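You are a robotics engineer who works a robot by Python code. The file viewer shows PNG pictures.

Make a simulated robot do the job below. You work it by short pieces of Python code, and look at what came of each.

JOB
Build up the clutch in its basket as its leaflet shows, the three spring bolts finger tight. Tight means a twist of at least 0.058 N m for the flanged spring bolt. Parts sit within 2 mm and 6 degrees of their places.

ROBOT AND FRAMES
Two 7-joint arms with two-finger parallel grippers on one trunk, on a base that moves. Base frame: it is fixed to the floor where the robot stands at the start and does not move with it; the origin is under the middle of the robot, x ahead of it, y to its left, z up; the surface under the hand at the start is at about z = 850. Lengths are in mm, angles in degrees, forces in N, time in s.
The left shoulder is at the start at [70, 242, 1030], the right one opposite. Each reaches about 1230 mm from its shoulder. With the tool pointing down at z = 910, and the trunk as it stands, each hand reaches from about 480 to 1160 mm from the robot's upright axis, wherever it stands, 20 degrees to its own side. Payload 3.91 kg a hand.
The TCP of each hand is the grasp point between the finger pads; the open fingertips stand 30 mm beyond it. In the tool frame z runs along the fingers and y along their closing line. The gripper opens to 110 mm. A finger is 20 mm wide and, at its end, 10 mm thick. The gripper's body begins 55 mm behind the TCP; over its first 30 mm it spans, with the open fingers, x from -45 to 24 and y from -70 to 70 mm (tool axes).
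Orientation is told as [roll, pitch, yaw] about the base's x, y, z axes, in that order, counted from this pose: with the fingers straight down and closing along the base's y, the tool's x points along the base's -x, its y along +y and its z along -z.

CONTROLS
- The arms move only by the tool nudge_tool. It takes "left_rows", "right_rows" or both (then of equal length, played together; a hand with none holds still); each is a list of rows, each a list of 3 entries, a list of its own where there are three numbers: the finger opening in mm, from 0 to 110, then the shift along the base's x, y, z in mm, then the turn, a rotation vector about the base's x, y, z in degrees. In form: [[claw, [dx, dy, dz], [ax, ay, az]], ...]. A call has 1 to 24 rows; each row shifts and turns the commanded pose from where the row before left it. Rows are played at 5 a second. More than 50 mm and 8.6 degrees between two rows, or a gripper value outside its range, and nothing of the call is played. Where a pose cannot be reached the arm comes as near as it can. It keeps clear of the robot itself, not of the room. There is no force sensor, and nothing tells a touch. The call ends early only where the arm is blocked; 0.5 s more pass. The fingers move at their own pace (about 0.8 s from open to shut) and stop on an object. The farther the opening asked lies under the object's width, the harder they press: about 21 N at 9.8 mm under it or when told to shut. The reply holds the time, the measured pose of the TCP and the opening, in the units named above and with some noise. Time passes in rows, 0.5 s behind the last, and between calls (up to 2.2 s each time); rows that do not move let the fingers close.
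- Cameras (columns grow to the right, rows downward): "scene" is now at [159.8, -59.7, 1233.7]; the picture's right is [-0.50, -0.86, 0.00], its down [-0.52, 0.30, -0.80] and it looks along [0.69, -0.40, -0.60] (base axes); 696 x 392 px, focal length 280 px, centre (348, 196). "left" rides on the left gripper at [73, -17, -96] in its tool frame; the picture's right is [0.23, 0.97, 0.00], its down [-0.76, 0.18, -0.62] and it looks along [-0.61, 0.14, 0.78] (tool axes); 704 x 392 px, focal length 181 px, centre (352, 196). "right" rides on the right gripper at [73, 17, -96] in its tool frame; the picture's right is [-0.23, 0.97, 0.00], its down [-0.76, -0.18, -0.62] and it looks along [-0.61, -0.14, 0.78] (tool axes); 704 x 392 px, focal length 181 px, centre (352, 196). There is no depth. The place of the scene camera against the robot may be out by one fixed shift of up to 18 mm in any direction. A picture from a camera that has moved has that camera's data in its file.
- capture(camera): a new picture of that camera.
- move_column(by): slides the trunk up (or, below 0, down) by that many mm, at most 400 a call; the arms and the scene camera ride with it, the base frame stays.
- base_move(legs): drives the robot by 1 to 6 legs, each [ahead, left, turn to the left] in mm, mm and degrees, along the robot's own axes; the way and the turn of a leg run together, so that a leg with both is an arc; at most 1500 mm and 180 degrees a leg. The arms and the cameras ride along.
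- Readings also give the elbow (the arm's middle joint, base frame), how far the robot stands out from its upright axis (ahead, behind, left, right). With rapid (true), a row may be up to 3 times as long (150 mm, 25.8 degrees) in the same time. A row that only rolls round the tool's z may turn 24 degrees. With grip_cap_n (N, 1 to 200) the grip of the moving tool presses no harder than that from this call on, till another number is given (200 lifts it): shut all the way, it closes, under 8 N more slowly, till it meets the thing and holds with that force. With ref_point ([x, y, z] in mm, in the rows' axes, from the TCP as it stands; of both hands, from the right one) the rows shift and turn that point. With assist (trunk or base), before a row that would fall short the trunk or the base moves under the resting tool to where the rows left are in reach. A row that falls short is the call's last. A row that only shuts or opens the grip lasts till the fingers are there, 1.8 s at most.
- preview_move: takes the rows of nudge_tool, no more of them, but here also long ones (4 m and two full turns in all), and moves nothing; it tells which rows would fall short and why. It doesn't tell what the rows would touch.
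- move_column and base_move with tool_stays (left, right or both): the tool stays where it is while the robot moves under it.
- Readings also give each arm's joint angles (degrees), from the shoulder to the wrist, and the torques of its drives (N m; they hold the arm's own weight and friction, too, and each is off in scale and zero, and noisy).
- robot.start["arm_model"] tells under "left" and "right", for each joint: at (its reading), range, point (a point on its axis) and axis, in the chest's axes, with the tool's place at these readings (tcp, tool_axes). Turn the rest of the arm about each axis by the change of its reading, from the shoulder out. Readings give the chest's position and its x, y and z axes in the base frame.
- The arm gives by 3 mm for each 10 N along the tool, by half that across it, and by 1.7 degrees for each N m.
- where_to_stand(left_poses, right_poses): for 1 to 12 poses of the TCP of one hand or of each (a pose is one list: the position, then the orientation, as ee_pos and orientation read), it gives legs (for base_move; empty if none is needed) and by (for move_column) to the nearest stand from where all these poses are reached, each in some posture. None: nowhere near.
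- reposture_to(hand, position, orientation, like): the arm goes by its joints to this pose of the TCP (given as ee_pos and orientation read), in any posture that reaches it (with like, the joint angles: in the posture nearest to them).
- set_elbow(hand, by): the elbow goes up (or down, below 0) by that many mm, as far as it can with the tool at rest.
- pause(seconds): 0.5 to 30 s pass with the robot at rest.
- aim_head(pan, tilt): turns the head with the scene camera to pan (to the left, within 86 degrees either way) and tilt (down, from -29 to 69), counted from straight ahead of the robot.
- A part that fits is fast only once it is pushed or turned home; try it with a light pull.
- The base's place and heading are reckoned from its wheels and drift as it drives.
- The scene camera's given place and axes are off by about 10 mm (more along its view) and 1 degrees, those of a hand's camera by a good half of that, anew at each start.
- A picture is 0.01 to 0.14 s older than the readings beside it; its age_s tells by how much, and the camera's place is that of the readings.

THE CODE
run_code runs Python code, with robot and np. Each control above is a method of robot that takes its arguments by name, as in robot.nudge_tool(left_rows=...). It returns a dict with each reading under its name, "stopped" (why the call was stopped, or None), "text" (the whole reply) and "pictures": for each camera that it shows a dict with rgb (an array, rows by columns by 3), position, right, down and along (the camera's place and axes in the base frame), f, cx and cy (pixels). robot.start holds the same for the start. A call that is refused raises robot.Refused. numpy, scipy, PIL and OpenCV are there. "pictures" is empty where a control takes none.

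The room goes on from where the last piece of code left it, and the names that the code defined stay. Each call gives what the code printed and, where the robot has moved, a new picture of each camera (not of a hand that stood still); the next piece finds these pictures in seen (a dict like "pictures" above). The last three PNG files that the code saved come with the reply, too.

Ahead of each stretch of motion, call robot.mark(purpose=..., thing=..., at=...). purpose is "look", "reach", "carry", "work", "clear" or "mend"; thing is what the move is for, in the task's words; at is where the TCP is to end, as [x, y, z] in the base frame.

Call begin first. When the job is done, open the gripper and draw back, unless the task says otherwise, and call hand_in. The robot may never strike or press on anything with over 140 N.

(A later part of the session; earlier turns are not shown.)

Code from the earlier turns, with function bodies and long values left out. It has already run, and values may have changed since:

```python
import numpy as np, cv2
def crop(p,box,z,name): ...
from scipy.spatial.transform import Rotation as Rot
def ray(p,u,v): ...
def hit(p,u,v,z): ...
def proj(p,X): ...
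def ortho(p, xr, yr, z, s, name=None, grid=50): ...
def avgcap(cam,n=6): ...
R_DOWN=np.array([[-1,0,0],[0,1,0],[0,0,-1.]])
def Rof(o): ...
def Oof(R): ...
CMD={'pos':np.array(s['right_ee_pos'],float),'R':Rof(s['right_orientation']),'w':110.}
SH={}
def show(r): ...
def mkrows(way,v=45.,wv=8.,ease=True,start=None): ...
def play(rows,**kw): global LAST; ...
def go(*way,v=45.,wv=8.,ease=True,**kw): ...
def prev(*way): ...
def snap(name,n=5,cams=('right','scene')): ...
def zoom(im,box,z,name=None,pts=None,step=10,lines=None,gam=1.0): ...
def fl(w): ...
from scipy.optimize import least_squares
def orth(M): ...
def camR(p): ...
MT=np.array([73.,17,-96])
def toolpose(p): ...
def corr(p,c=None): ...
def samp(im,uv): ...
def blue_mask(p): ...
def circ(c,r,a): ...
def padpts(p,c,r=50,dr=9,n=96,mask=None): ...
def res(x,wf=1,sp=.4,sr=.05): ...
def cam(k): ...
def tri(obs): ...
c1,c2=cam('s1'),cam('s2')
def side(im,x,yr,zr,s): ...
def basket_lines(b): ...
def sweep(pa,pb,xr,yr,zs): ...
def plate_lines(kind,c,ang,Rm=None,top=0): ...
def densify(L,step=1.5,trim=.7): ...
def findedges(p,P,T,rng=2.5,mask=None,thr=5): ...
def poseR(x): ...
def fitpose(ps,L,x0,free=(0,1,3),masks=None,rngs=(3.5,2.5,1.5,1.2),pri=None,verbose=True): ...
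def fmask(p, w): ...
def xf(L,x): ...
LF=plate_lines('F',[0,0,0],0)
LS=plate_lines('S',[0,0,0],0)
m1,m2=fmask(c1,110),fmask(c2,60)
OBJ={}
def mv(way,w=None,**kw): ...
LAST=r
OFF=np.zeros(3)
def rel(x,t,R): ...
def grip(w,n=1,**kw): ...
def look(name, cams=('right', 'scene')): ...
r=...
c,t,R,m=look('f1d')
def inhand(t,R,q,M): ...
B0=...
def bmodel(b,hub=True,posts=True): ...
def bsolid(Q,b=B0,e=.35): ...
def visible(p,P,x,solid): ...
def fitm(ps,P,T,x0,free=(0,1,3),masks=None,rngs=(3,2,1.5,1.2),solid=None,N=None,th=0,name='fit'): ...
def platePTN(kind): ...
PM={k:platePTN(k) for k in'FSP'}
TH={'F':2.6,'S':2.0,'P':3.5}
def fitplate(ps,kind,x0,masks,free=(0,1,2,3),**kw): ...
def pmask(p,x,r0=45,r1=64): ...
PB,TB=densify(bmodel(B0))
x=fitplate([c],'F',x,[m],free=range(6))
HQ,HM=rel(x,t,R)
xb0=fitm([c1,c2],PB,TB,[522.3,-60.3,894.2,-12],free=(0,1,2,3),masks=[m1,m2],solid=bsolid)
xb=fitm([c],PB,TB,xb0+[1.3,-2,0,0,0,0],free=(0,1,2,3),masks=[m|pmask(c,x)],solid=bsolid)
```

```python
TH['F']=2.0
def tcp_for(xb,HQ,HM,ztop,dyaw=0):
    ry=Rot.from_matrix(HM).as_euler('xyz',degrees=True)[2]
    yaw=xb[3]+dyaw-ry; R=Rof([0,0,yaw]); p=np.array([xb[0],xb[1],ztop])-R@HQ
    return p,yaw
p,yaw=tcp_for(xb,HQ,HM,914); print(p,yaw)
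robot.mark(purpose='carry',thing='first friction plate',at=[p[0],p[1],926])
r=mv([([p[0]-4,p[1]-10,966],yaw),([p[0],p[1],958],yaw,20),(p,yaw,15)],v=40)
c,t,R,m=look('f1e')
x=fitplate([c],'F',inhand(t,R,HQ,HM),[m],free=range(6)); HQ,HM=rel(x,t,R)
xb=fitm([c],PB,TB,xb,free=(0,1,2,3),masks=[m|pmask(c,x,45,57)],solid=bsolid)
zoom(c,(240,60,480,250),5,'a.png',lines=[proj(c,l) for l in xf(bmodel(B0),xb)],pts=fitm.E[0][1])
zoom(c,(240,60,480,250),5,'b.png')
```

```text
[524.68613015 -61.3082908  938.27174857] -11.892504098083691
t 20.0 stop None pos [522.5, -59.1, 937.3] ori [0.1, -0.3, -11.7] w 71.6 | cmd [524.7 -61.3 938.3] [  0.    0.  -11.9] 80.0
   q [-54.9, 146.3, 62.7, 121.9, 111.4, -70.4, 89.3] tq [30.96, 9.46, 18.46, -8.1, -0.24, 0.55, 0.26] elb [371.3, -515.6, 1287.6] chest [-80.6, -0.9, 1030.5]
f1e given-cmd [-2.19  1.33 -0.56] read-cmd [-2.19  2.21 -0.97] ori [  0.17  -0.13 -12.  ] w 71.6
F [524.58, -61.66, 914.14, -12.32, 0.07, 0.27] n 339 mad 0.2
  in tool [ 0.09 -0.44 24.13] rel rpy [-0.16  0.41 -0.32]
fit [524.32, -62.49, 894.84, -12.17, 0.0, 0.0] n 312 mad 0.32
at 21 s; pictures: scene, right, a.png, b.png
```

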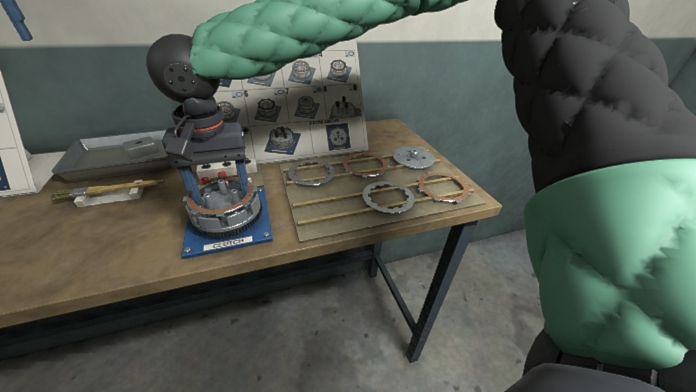

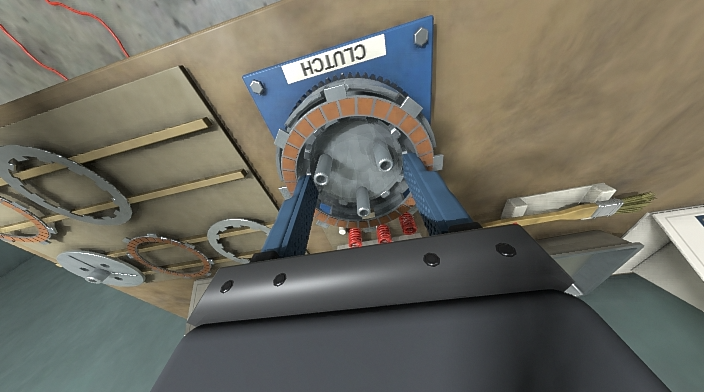

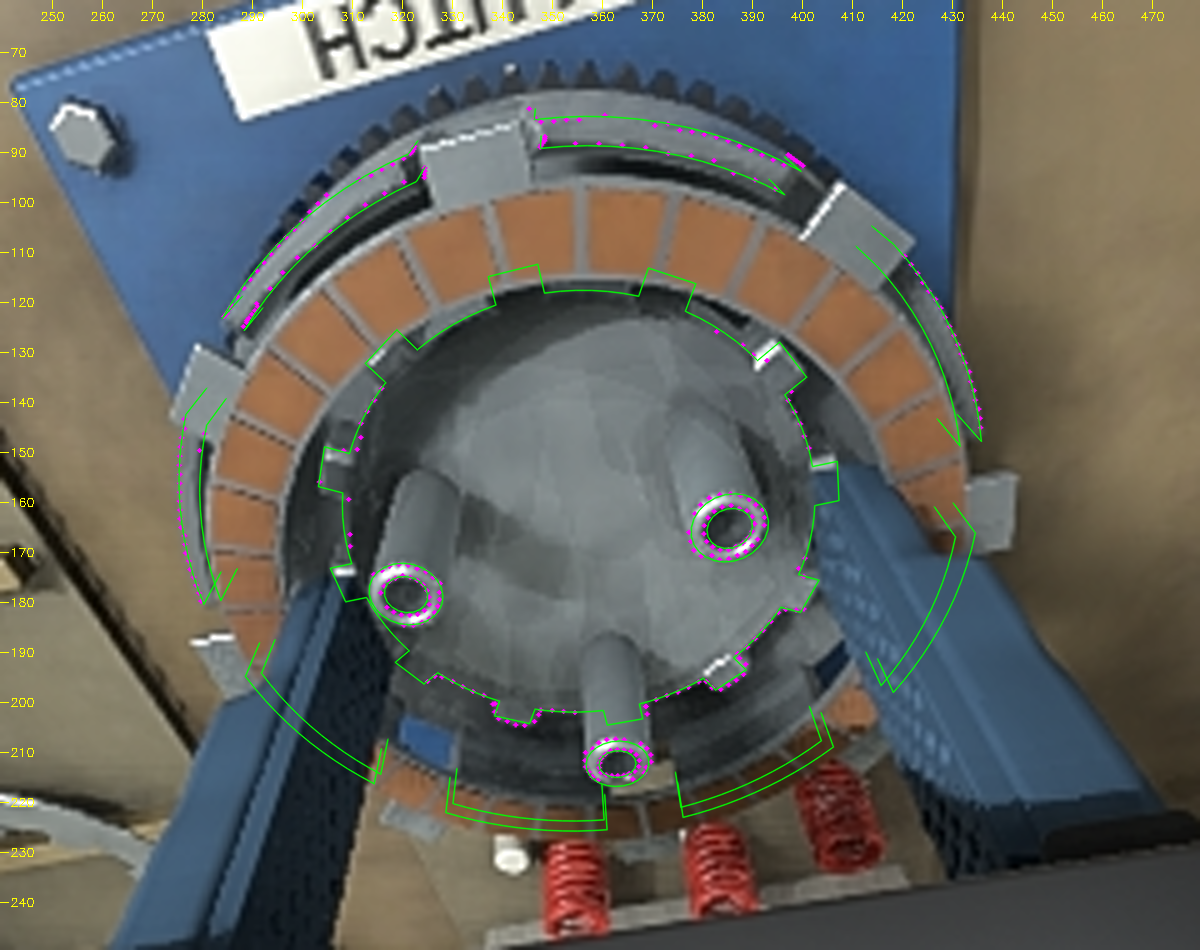

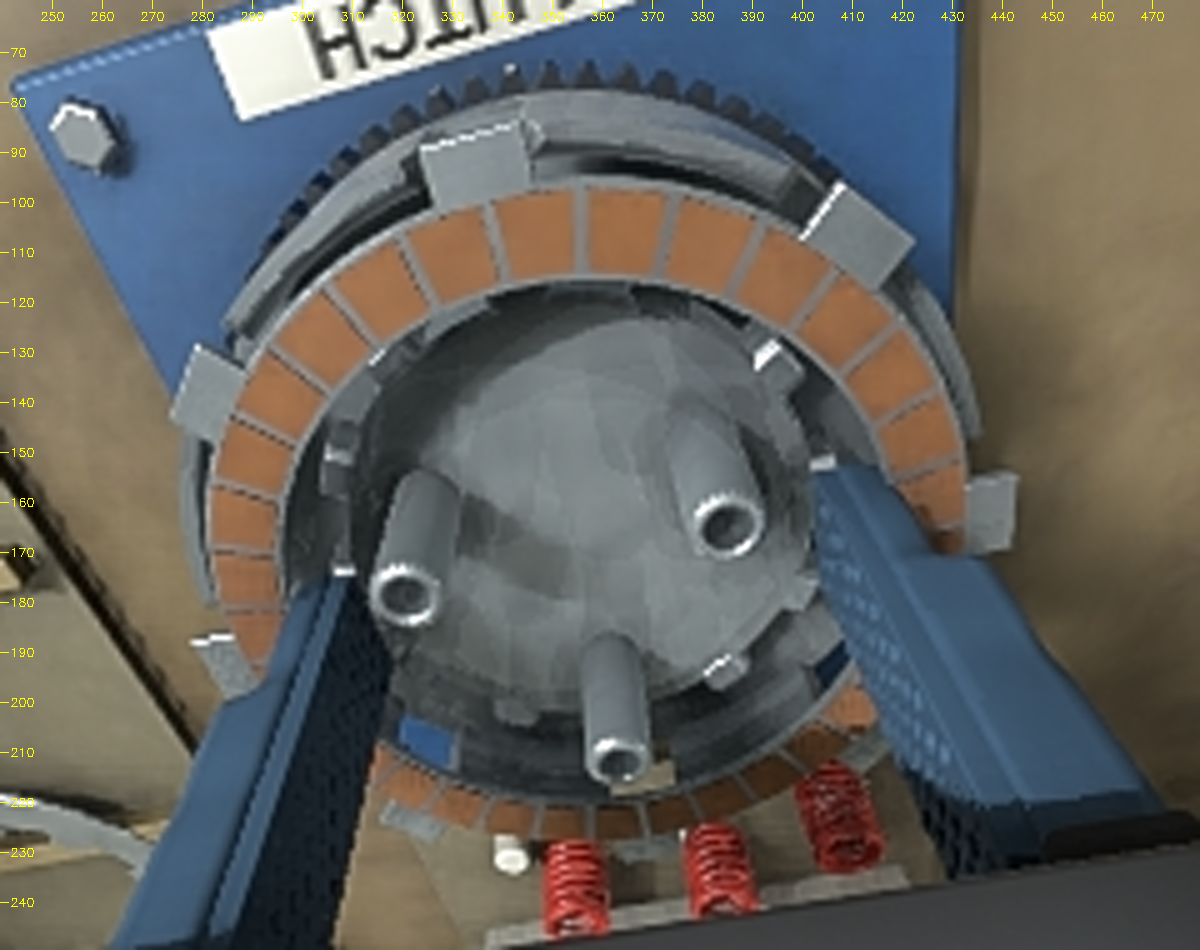

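```python
d=xb[:2]-x[:2]; p=CMD['pos'].copy(); p[:2]+=d; yaw=Oof(CMD['R'])[2]+xb[3]-x[3]
prev(([p[0],p[1],926.2],[0,0,yaw],None))
r=mv([([p[0],p[1],935],yaw,3.2),([p[0],p[1],926.2],yaw,5)],ease=False)
c,t,R,m=look('f1f')
x=fitplate([c],'F',inhand(t,R,HQ,HM),[m],free=range(6)); rel(x,t,R)
xb=fitm([c],PB,TB,xb,free=(0,1,2,3),masks=[m|pmask(c,x,45,57)],solid=bsolid)
zoom(c,(240,60,480,250),5,'b.png')
```

```text
every row is in reach
t 24.5 stop None pos [522.7, -61.1, 927.5] ori [0.0, -0.2, -11.7] w 71.6 | cmd [524.4 -62.1 926.2] [  0.    0.  -11.7] 80.0
   q [-55.3, 146.5, 62.0, 122.0, 110.7, -69.7, 89.3] tq [28.86, 9.76, 16.07, -7.55, -0.38, 0.38, 0.04] elb [376.6, -516.7, 1282.3] chest [-81.0, -0.8, 1030.6]
f1f given-cmd [-1.66  0.91  1.61] read-cmd [-1.73  1.03  1.3 ] ori [ -0.11   0.03 -11.79] w 71.6
F [524.29, -62.67, 902.09, -11.29, -0.18, 0.52] n 333 mad 0.19
  in tool [ 2.000e-02 -5.100e-01  2.411e+01] rel rpy [-0.17  0.44  0.5 ]
fit [523.45, -62.62, 893.41, -11.19, 0.0, 0.0] n 384 mad 0.33
at 26 s; pictures: scene, right, b.png
```

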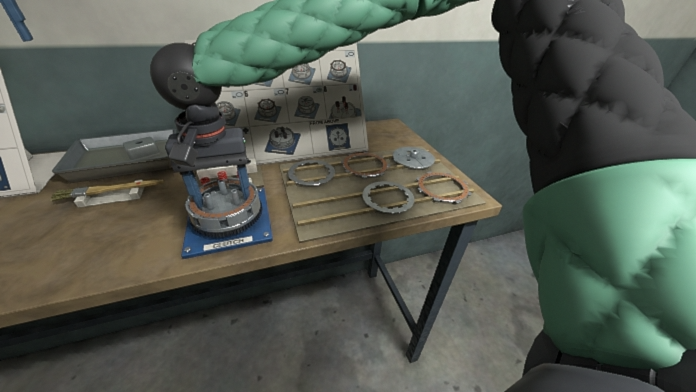

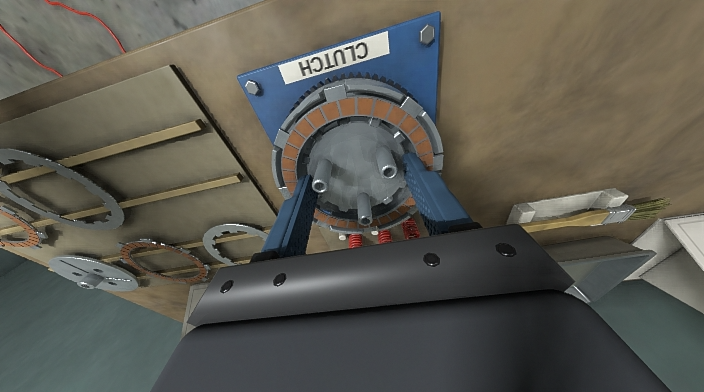

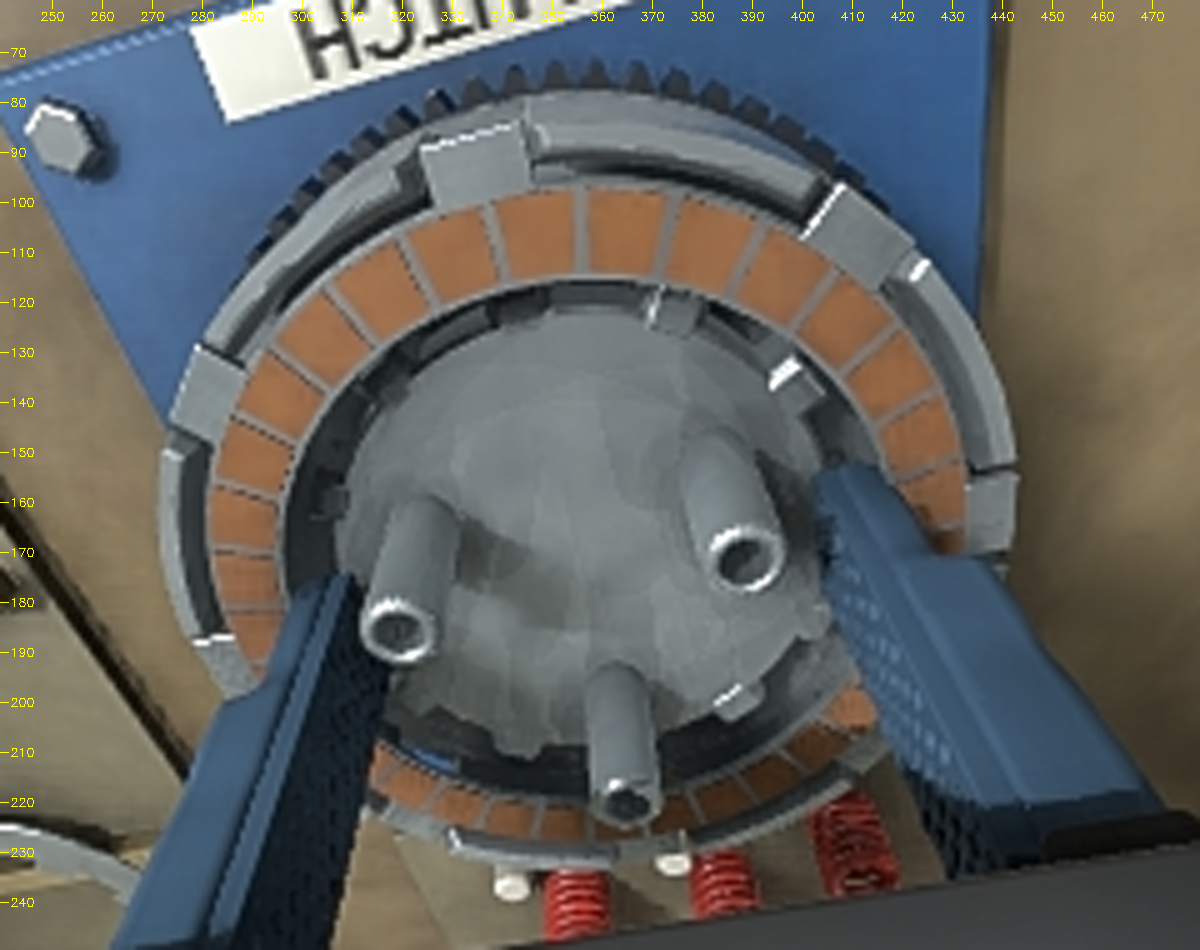

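```python
robot.mark(purpose='clear',thing='first friction plate',at=[524,-62,968])
r=grip(64)
p=CMD['pos'].copy(); yaw=Oof(CMD['R'])[2]
r=mv([([p[0],p[1],968],yaw)],v=25)
c,t,R,m=look('f1g')
xb=fitm([c],PB,TB,[524,-62.5,894.5,-11.8],free=(0,1,2,3),masks=[m],solid=bsolid)
zoom(c,(260,50,460,220),6,'a.png',lines=[proj(c,l) for l in xf(LF,[*xb[:2],xb[2]-9.5,xb[3]])])
zoom(c,(260,50,460,220),6,'b.png')
```

```text
t 26.8 stop None pos [522.8, -61.0, 927.5] ori [0.0, 0.0, -11.7] w 64.2 | cmd [524.4 -62.1 926.2] [  0.    0.  -11.7] 64.0
   q [-55.4, 146.5, 62.0, 121.9, 110.9, -69.8, 89.2] tq [28.64, 9.75, 15.2, -6.4, -0.03, 0.53, 0.07] elb [376.6, -516.7, 1282.3] chest [-81.0, -1.0, 1030.5]
t 27.8 stop None pos [520.7, -61.7, 968.4] ori [0.0, 0.0, -11.7] w 64.2 | cmd [524.4 -62.1 968. ] [  0.    0.  -11.7] 64.0
   q [-52.8, 145.7, 63.8, 121.2, 114.4, -72.5, 87.7] tq [30.35, 10.92, 17.67, -8.35, -0.06, 0.23, 0.15] elb [360.5, -524.8, 1298.7] chest [-80.9, 0.4, 1028.3]
f1g given-cmd [-3.55  0.28 -0.01] read-cmd [-3.73  0.43  0.4 ] ori [ -0.     0.09 -11.73] w 64.2
fit [525.52, -60.96, 894.39, -11.06, 0.0, 0.0] n 591 mad 0.29
at 28 s; pictures: scene, right, a.png, b.png
```

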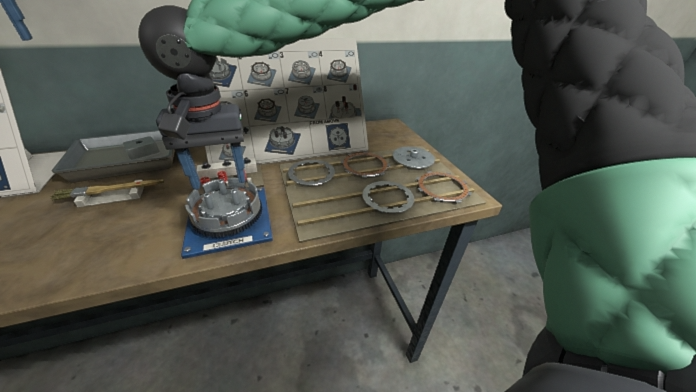

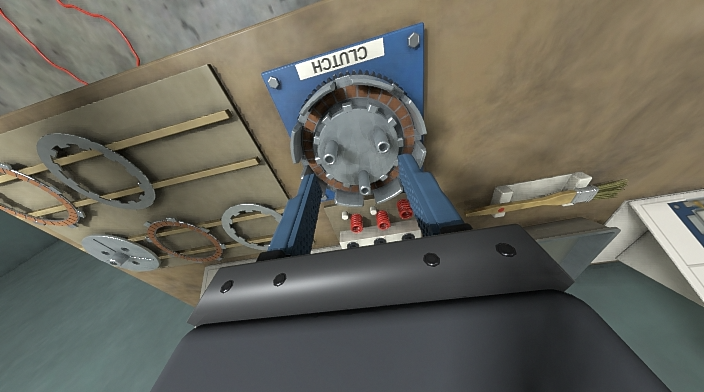

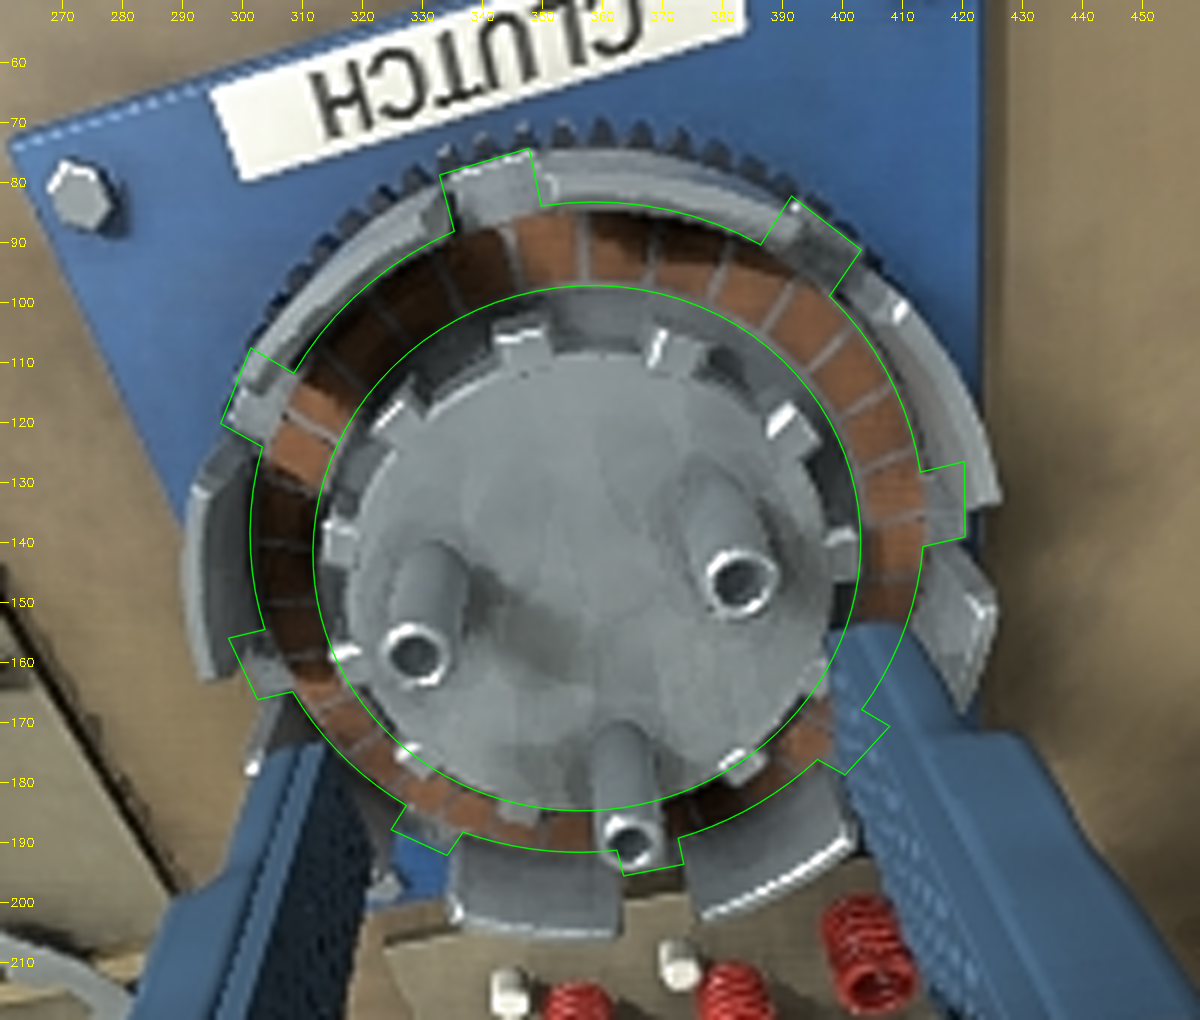

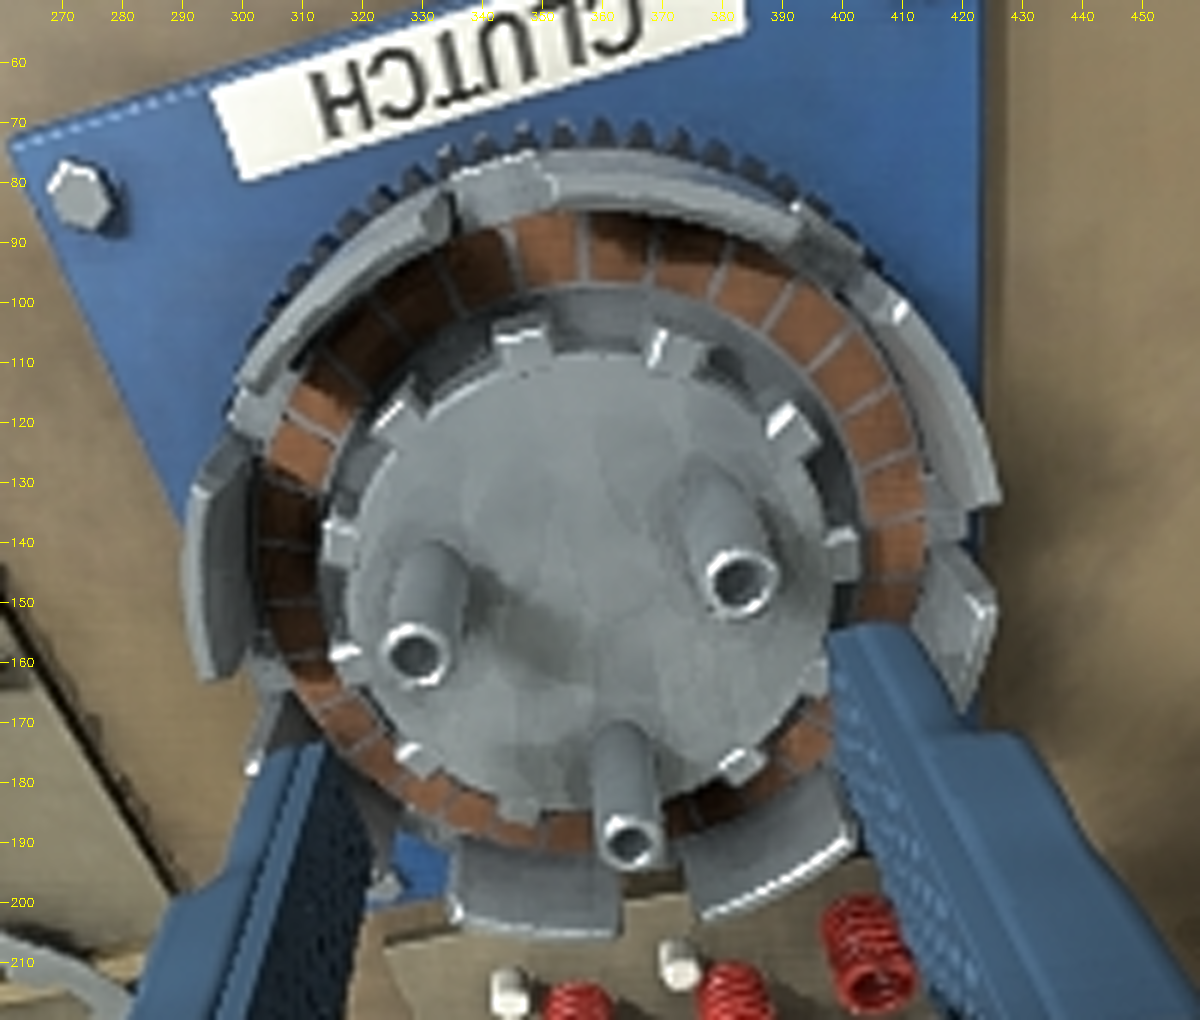

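```python
xx=fitplate([c],'F',[*xb[:2],xb[2]-9.5,xb[3]],[m],free=range(6),solid=lambda Q:bsolid(Q+[0,0,-9.5]))
def look(name,cams=('right','scene')):
    global OFF
    d=snap(name,cams=cams); tg,R=toolpose(d['right']); t=(tg+np.array(LAST['right_ee_pos']))/2
    p=dict(d['right']); p['position']=t+R@MT; d['rc']=p; d['t']=t; d['R']=R
    print(name,'t',t.round(2),'t-cmd',(t-CMD['pos']).round(2),'ori',Oof(R).round(2),'w',LAST['right_width'])
    return corr(p),t,R,fmask(p,LAST['right_width'])
cg=corr(SH['f1g']['right'])
for n in('S1','S2','F2'): fitplate([cg],n[0],OBJ[n]+[0,0,.8,0,0,0],[m],free=(0,1,3))
OFF=np.array([-1.8,1.6,.3])
robot.mark(purpose='reach',thing='first steel plate',at=[428,-378,888])
way=[([490,-170,968],-8),([432,-365,940],-.4),([428.2,-378,912],-.4,25),([428.2,-378,887.8],-.4,14)]
prev(*[(np.array(q[0])-OFF,[0,0,q[1]],None) for q in way])
CMD['w']=64
rows=mkrows([(np.array(q[0],float)-OFF,[0,0,q[1]],None)+tuple(q[2:]) for q in way])
for i,rw in enumerate(rows): rw[0]=64 if i<3 else 50
r=play(rows)
c,t,R,m=look('s1a')
x=fitplate([c],'S',OBJ['S1'],[m],rngs=(4,3,2,1.5,1.2)); rel(x,t,R)
zoom(c,(240,60,480,250),5,'a.png',lines=[proj(c,l) for l in xf(LS,x)])
```

```text
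F [525.94, -60.25, 884.12, -11.56, -1.06, -0.39] n 355 mad 0.29
S [428.38, -377.08, 863.09, -0.52, 0.0, 0.0] n 399 mad 0.26
S [592.46, -267.58, 863.22, -8.34, 0.0, 0.0] n 262 mad 0.23
F [565.5, -405.15, 863.83, 11.08, 0.0, 0.0] n 462 mad 0.23
every row is in reach
t 31.1 stop None pos [426.5, -380.5, 889.1] ori [0.1, -0.4, -0.2] w 50.5 | cmd [ 430.  -379.6  887.5] [-0.   0.  -0.4] 50
   q [-47.6, 102.6, 51.5, 135.9, 97.4, -85.7, 55.3] tq [16.71, 32.14, 17.86, -3.46, -0.18, 0.41, 0.2] elb [103.0, -767.1, 1110.1] chest [-82.4, -2.3, 1030.9]
s1a t [ 427.05 -380.1   888.78] t-cmd [-2.95 -0.5   1.28] ori [-0.   -0.29 -0.31] w 50.5
S [427.23, -379.36, 863.48, -0.36, 0.0, 0.0] n 304 mad 0.24
  in tool [-0.06  0.74 25.3 ] rel rpy [ 0.    0.29 -0.05]
at 31 s; pictures: scene, right, a.png
```

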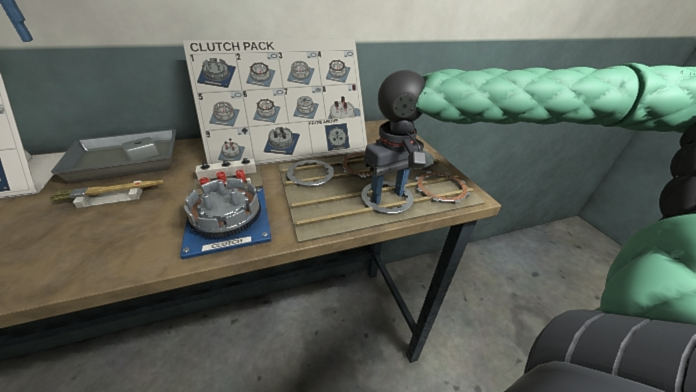

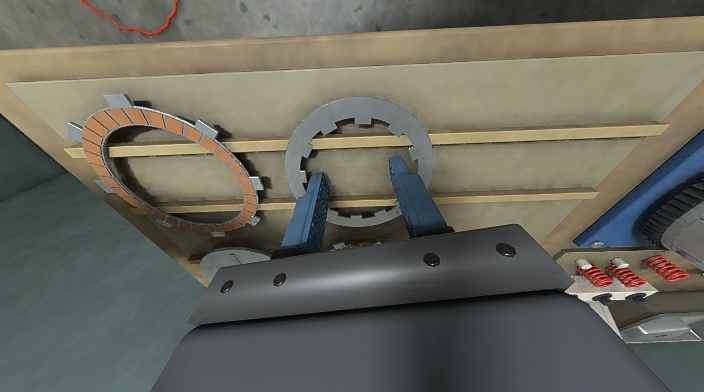

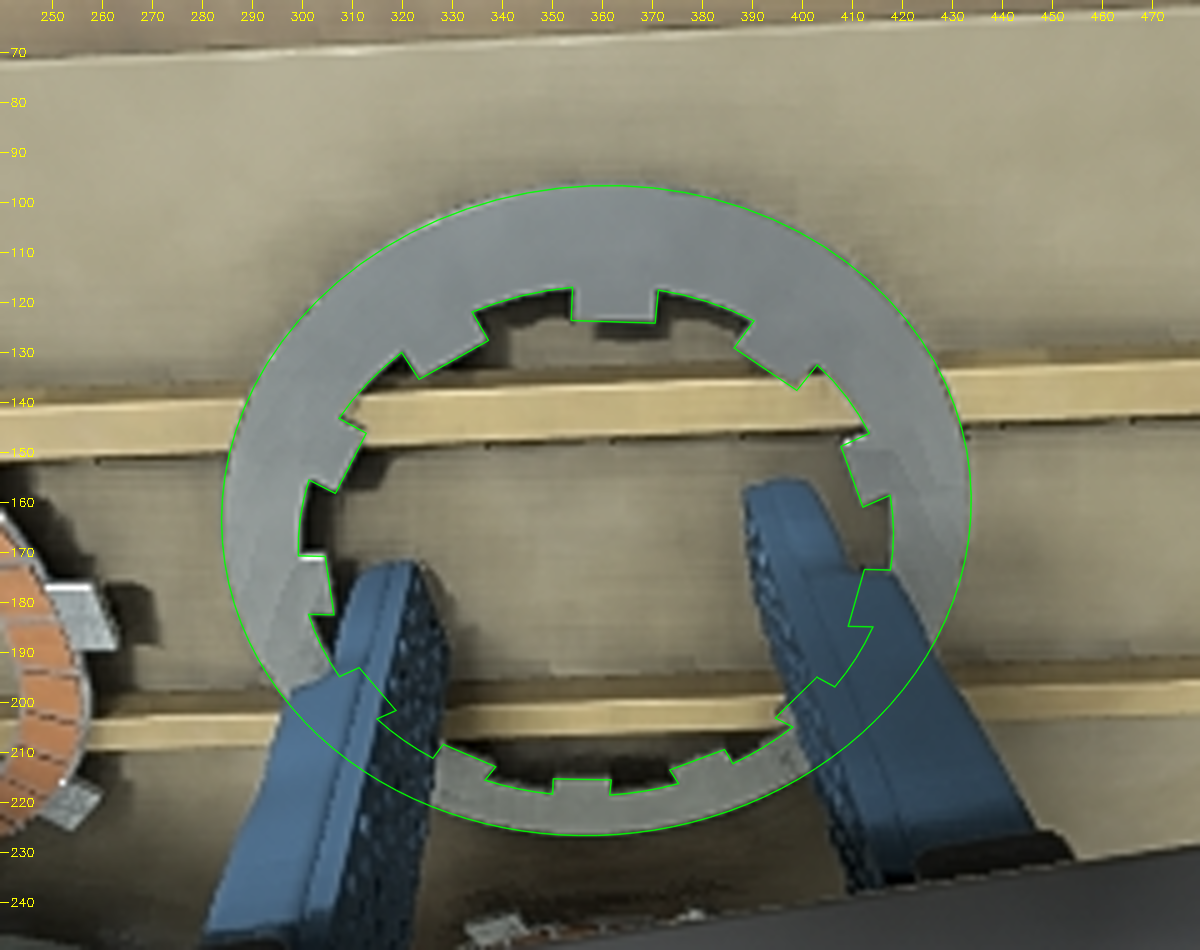

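```python
r=grip(69)
XB=np.array([522.0,-61.2,894.6,-11.6,0,0])
if r['right_width']<66:
    robot.mark(purpose='carry',thing='first steel plate',at=[522,-61,926])
    p=CMD['pos']+OFF
    r=mv([([p[0],p[1],912],-.4,22),([440,-340,950],-3),([475,-200,966],-11.6)],v=42)
c,t,R,m=look('s1b')
x=fitplate([c],'S',inhand(t,R,[0,-.5,25.3],np.eye(3)),[m],free=range(6)); HQ,HM=rel(x,t,R)
xb=fitm([c],PB,TB,XB,free=(0,1,2,3),masks=[m|pmask(c,x,40,57)],solid=bsolid)
zoom(c,(240,60,480,250),5,'a.png',lines=[proj(c,l) for l in xf(LS,x)])
```

```text
t 36.3 stop None pos [427.6, -379.2, 888.6] ori [0.2, -0.3, -0.3] w 61.1 | cmd [ 430.  -379.6  887.5] [-0.   0.  -0.4] 69.0
   q [-47.6, 102.5, 51.5, 135.9, 97.5, -85.7, 55.3] tq [17.27, 33.11, 18.91, -4.12, -0.13, 0.41, 0.09] elb [103.0, -767.1, 1110.1] chest [-82.4, -2.4, 1030.9]
t 38.3 stop None pos [473.4, -201.8, 964.4] ori [0.1, -0.1, -11.6] w 61.1 | cmd [ 476.8 -201.6  965.7] [  0.    0.  -11.6] 69.0
   q [-48.1, 128.3, 59.4, 130.6, 111.0, -77.4, 81.3] tq [25.78, 22.25, 18.53, -8.29, -0.01, 0.53, 0.25] elb [257.0, -648.1, 1253.3] chest [-80.4, -0.6, 1027.4]
s1b t [ 473.6  -201.68  964.32] t-cmd [-3.2  -0.08 -1.38] ori [  0.16   0.   -11.71] w 61.1
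S [474.21, -202.23, 938.9, -12.13, 0.14, 0.37] n 294 mad 0.18
  in tool [-0.7  -0.49 25.41] rel rpy [-0.1   0.39 -0.43]
fit [520.83, -61.88, 893.67, -12.09, 0.0, 0.0] n 657 mad 0.32
at 40 s; pictures: scene, right, a.png
```

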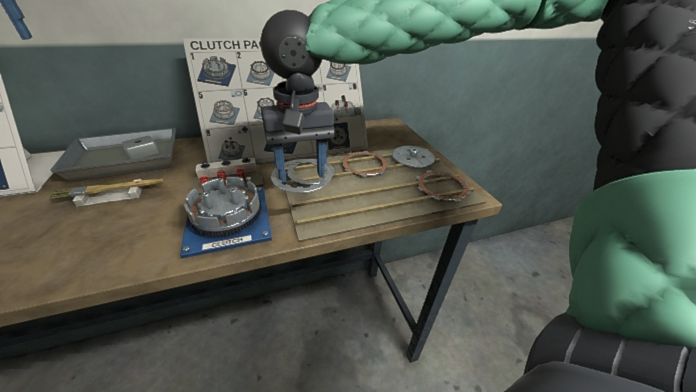

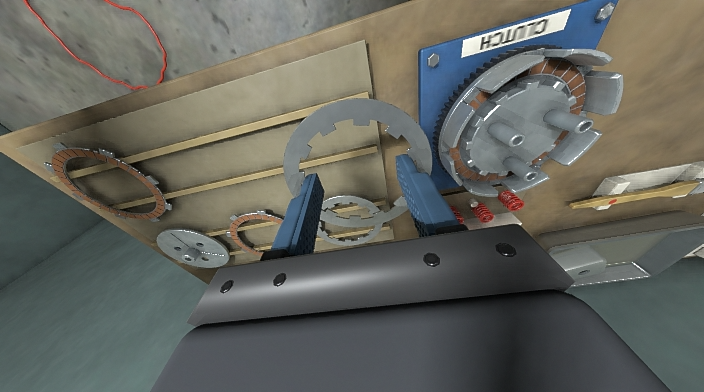

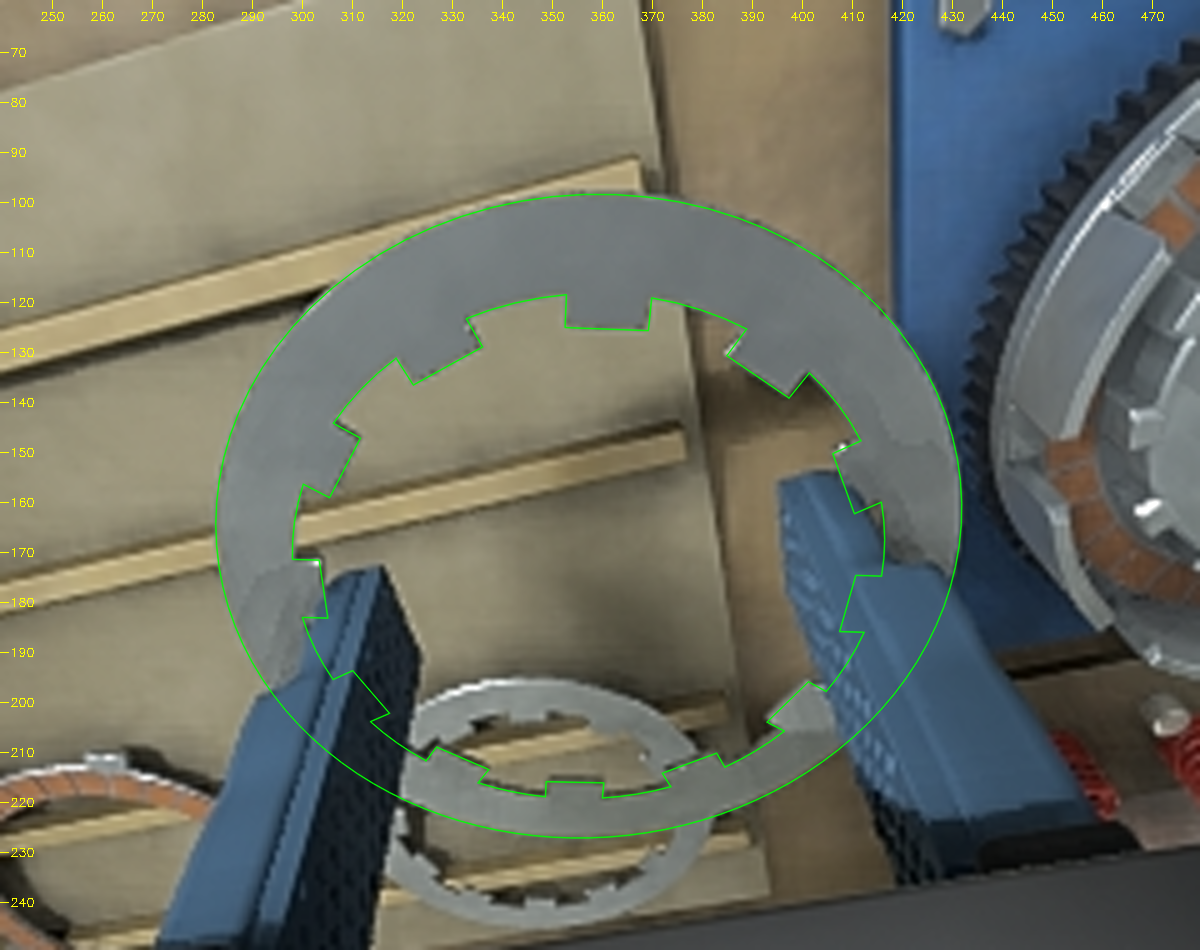

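```python
OFF=np.array([-2.8,.8,-.8])
p,yaw=tcp_for(XB,HQ,HM,933); print(p,yaw)
r=mv([([p[0]-4,p[1]-10,967],yaw),(p,yaw,15)],v=40)
c,t,R,m=look('s1c')
x=fitplate([c],'S',inhand(t,R,HQ,HM),[m],rngs=(1.5,1.2)); rel(x,t,R)
x=inhand(t,R,HQ,HM)
xb=fitm([c],PB,TB,XB,free=(0,1,2,3),masks=[m|pmask(c,x,41,57)],solid=bsolid)
print('d',(xb-x).round(2))
zoom(c,(240,60,480,250),5,'a.png',lines=[proj(c,l) for l in xf(bmodel(B0),xb)],pts=fitm.E[0][1])
```

```text
[521.40477405 -60.58491982 958.4144698 ] -11.17431168302404
t 43.7 stop None pos [520.6, -60.8, 959.6] ori [-0.2, -0.1, -11.0] w 61.1 | cmd [524.2 -61.4 959.2] [  0.    0.  -11.2] 69.0
   q [-53.4, 146.0, 63.7, 121.4, 113.7, -72.2, 87.6] tq [32.39, 8.92, 19.67, -8.06, -0.16, 0.3, 0.32] elb [363.0, -519.1, 1293.3] chest [-80.4, -0.7, 1029.8]
s1c t [520.73 -61.44 959.87] t-cmd [-3.47 -0.06  0.65] ori [ -0.14   0.   -11.13] w 61.1
S [521.33, -62.21, 934.29, -11.34, 0.0, 0.0] n 291 mad 0.2
  in tool [-0.73 -0.58 25.58] rel rpy [ 0.14 -0.   -0.21]
fit [522.35, -62.04, 895.06, -11.46, 0.0, 0.0] n 367 mad 0.3
d [  1.03   0.08 -39.39   0.09   0.     0.  ]
at 45 s; pictures: scene, right, a.png
```

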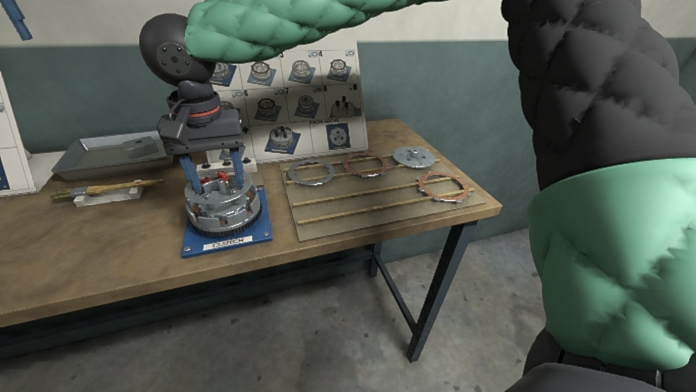

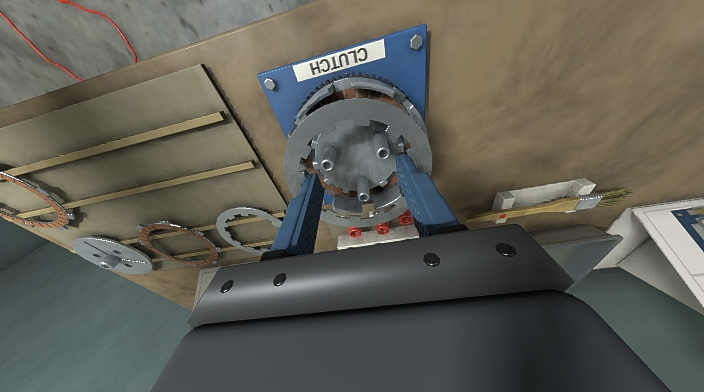

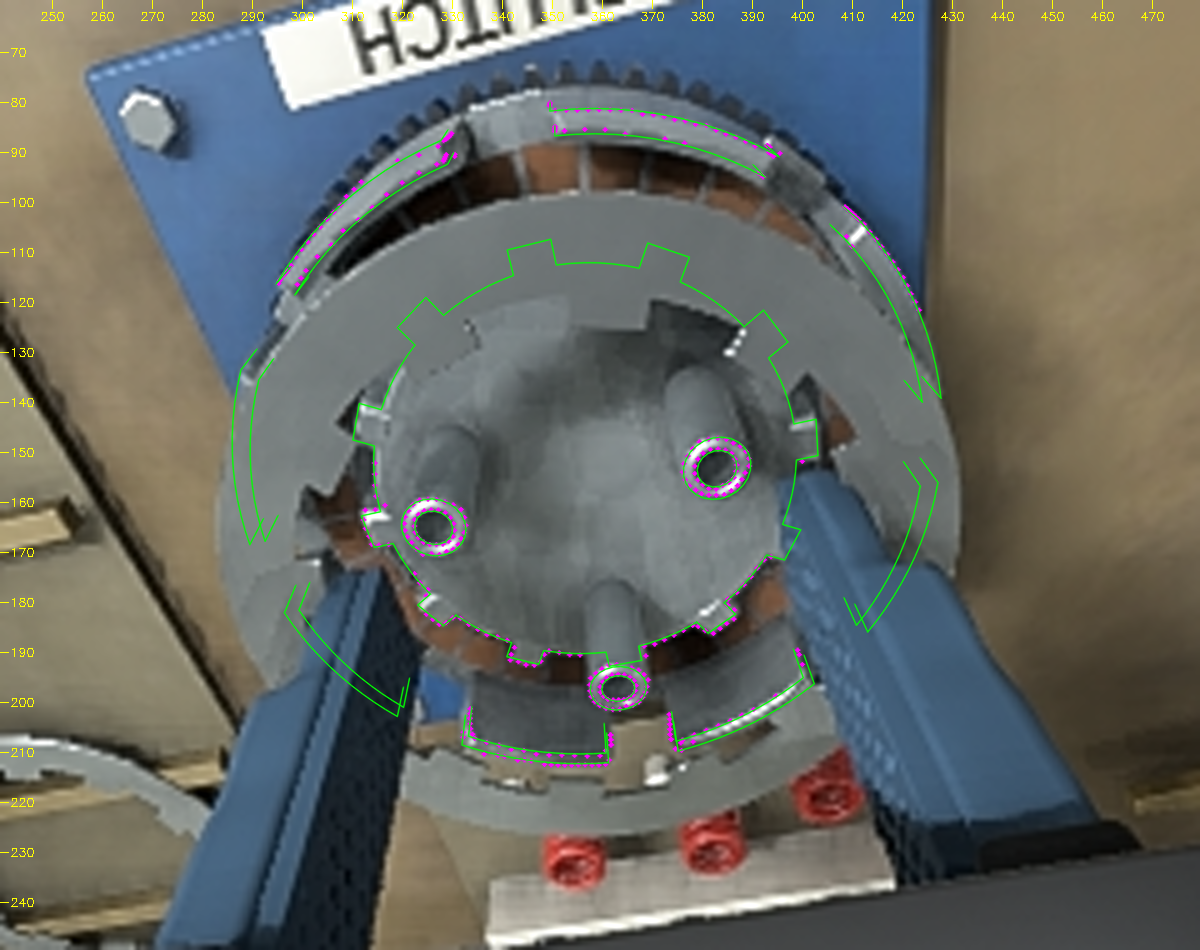

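```python
def step(d,dyaw=0,v=10,ease=True):
    o=Oof(CMD['R']); o[2]+=dyaw
    return go((CMD['pos']+np.array(d,float),o,None),v=v,ease=ease)
r=step([.6,.1,-32.4],0,v=9)
c,t,R,m=look('s1d')
x=fitplate([c],'S',inhand(t,R,HQ,HM),[m],rngs=(1.5,1.2)); rel(x,t,R)
x=inhand(t,R,HQ,HM)
xb=fitm([c],PB,TB,XB,free=(0,1,2,3),masks=[m|pmask(c,x,41,57)],solid=bsolid)
print('d',(xb-x).round(2))
zoom(c,(260,70,460,250),6,'a.png',lines=[proj(c,l) for l in xf(bmodel(B0),xb)],pts=fitm.E[0][1])
zoom(c,(260,70,460,250),6,'b.png')
```

```text
t 48.3 stop None pos [520.4, -60.2, 927.2] ori [-0.1, -0.1, -11.0] w 61.1 | cmd [524.8 -61.3 926.8] [  0.    0.  -11.2] 69.0
   q [-55.5, 146.5, 62.2, 122.0, 110.9, -69.9, 88.8] tq [29.35, 10.28, 16.98, -7.33, -0.03, 0.39, 0.11] elb [371.1, -514.5, 1280.3] chest [-80.5, -0.4, 1030.4]
s1d t [521.08 -59.96 926.98] t-cmd [-3.73  1.32  0.16] ori [ -0.04   0.11 -11.14] w 61.1
S [521.72, -60.66, 901.27, -11.36, 0.0, 0.0] n 290 mad 0.27
  in tool [-0.81 -0.54 25.71] rel rpy [ 0.04 -0.11 -0.21]
fit [521.8, -61.19, 894.33, -10.43, 0.0, 0.0] n 326 mad 0.25
d [ 0.17 -0.6  -7.24  1.14  0.    0.  ]
at 50 s; pictures: scene, right, a.png, b.png
```

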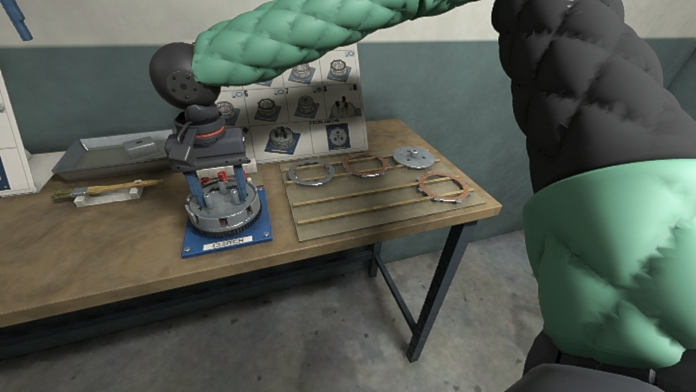

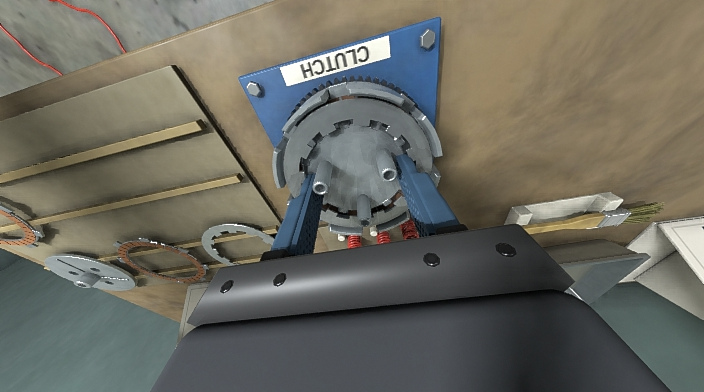

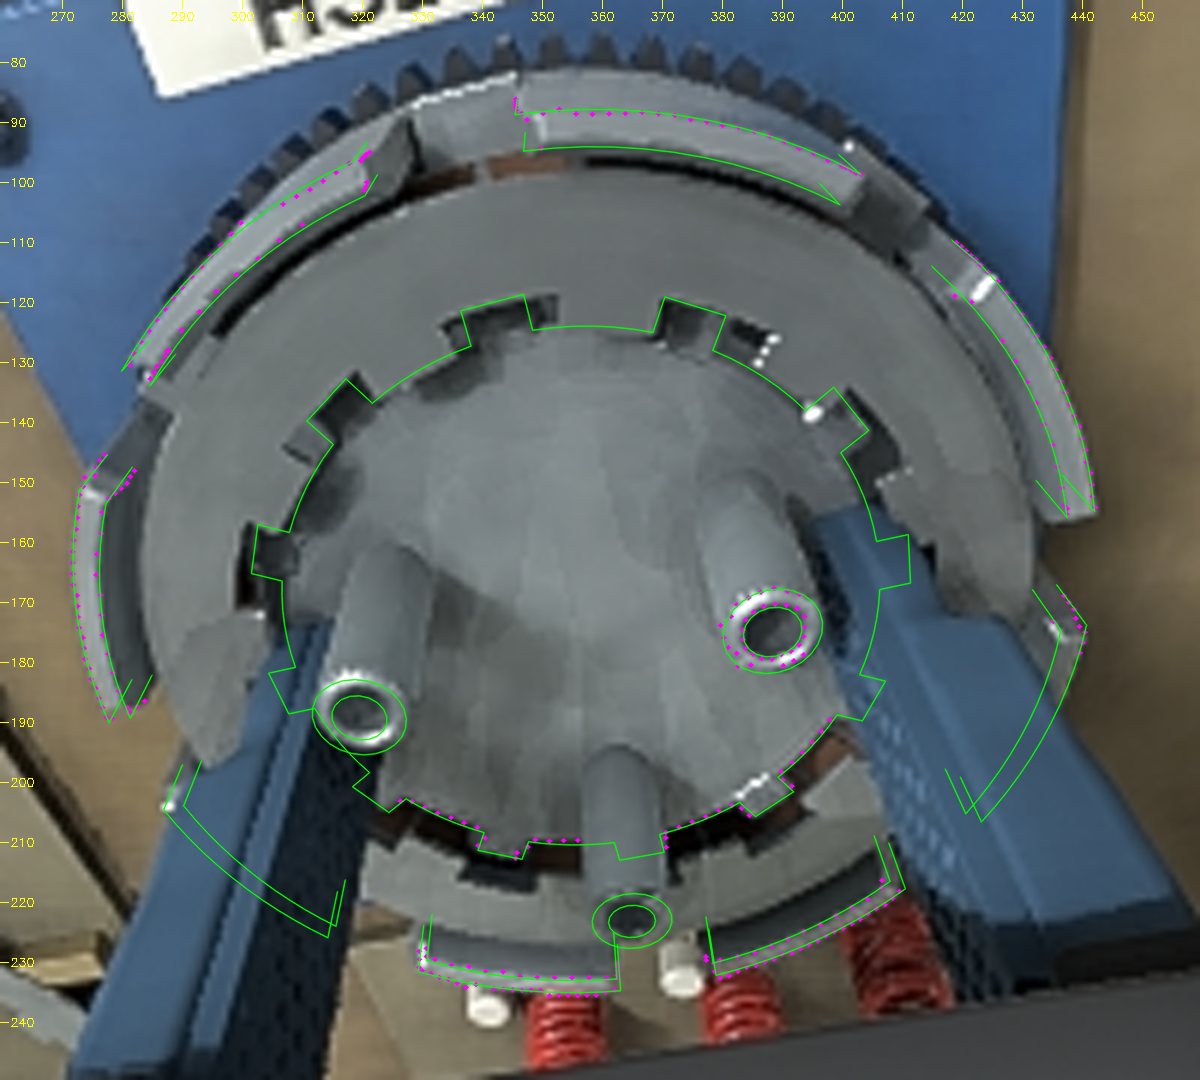

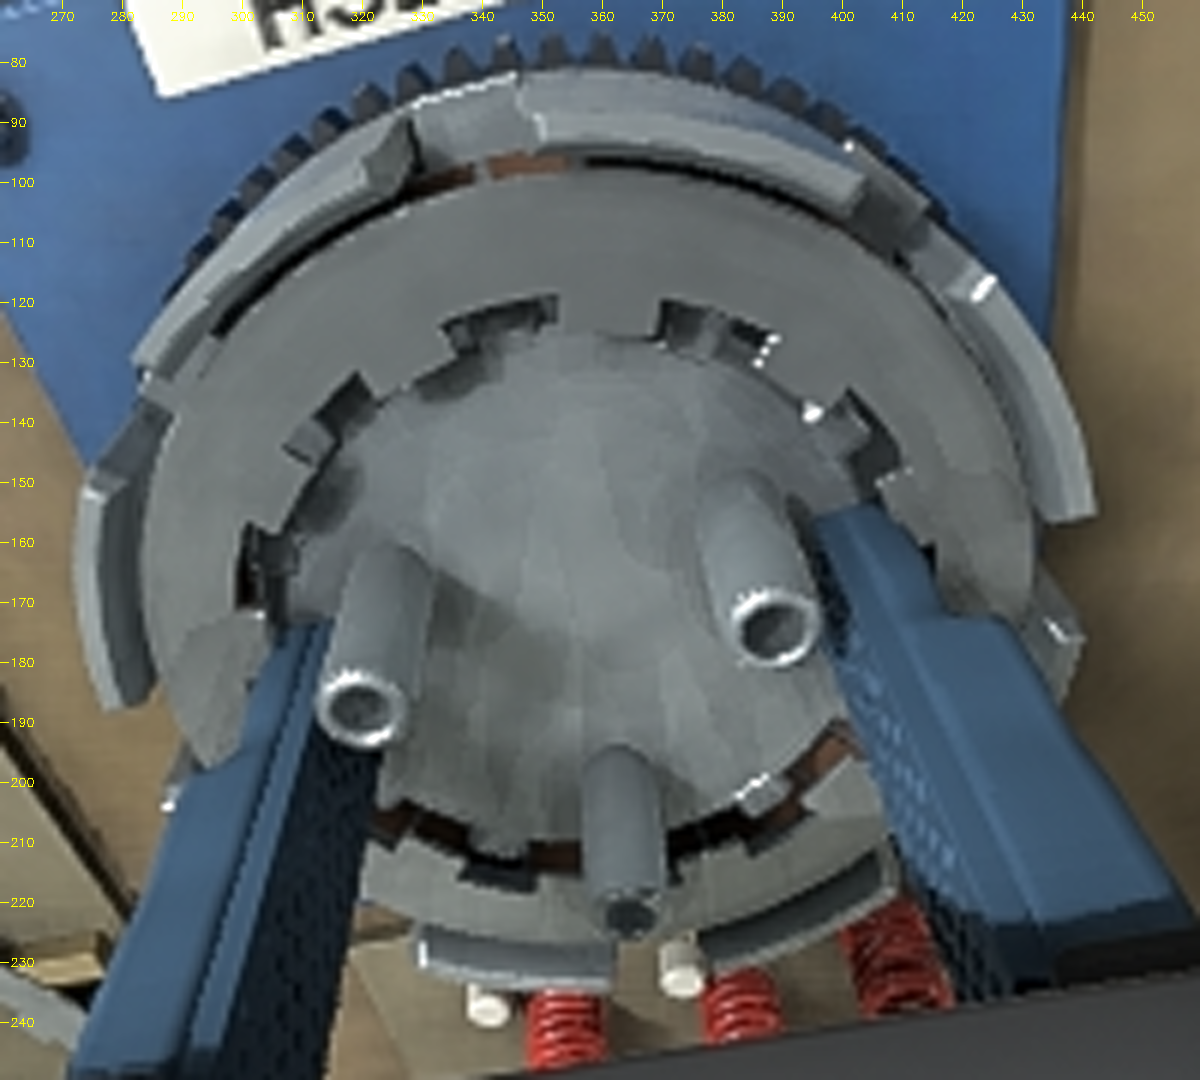

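```python
r=step([.15,-.55,-1.6],0,v=5)
robot.mark(purpose='clear',thing='first steel plate',at=[522,-61,966])
r=grip(57)
c,t,R,m=look('s1e')
xb=fitm([c],PB,TB,XB,free=(0,1,2,3),masks=[m],solid=bsolid); rel(xb,t,R)
zoom(c,(260,70,460,250),6,'b.png')
```

```text
t 51.9 stop None pos [520.4, -60.2, 927.2] ori [-0.1, -0.1, -11.0] w 61.1 | cmd [525.  -61.8 925.2] [  0.    0.  -11.2] 69.0
   q [-55.5, 146.5, 62.2, 122.0, 110.9, -69.9, 88.7] tq [27.88, 10.58, 13.29, -7.07, -0.42, 0.45, 0.15] elb [371.1, -514.5, 1280.3] chest [-80.7, -0.2, 1030.3]
t 52.6 stop None pos [521.5, -60.9, 927.8] ori [-0.1, 0.0, -11.0] w 56.9 | cmd [525.  -61.8 925.2] [  0.    0.  -11.2] 57.0
   q [-55.5, 146.4, 62.2, 121.9, 111.0, -69.9, 88.6] tq [28.63, 9.69, 13.51, -7.25, -0.66, 0.59, 0.42] elb [374.3, -516.6, 1281.0] chest [-81.0, -0.1, 1030.3]
s1e t [521.41 -61.5  928.02] t-cmd [-3.55  0.33  2.81] ori [ 1.000e-02  1.200e-01 -1.121e+01] w 56.9
fit [521.46, -62.32, 895.35, -11.07, 0.0, 0.0] n 445 mad 0.28
  in tool [-0.28 -0.8  32.68] rel rpy [-0.01 -0.12  0.14]
at 53 s; pictures: scene, right, b.png
```

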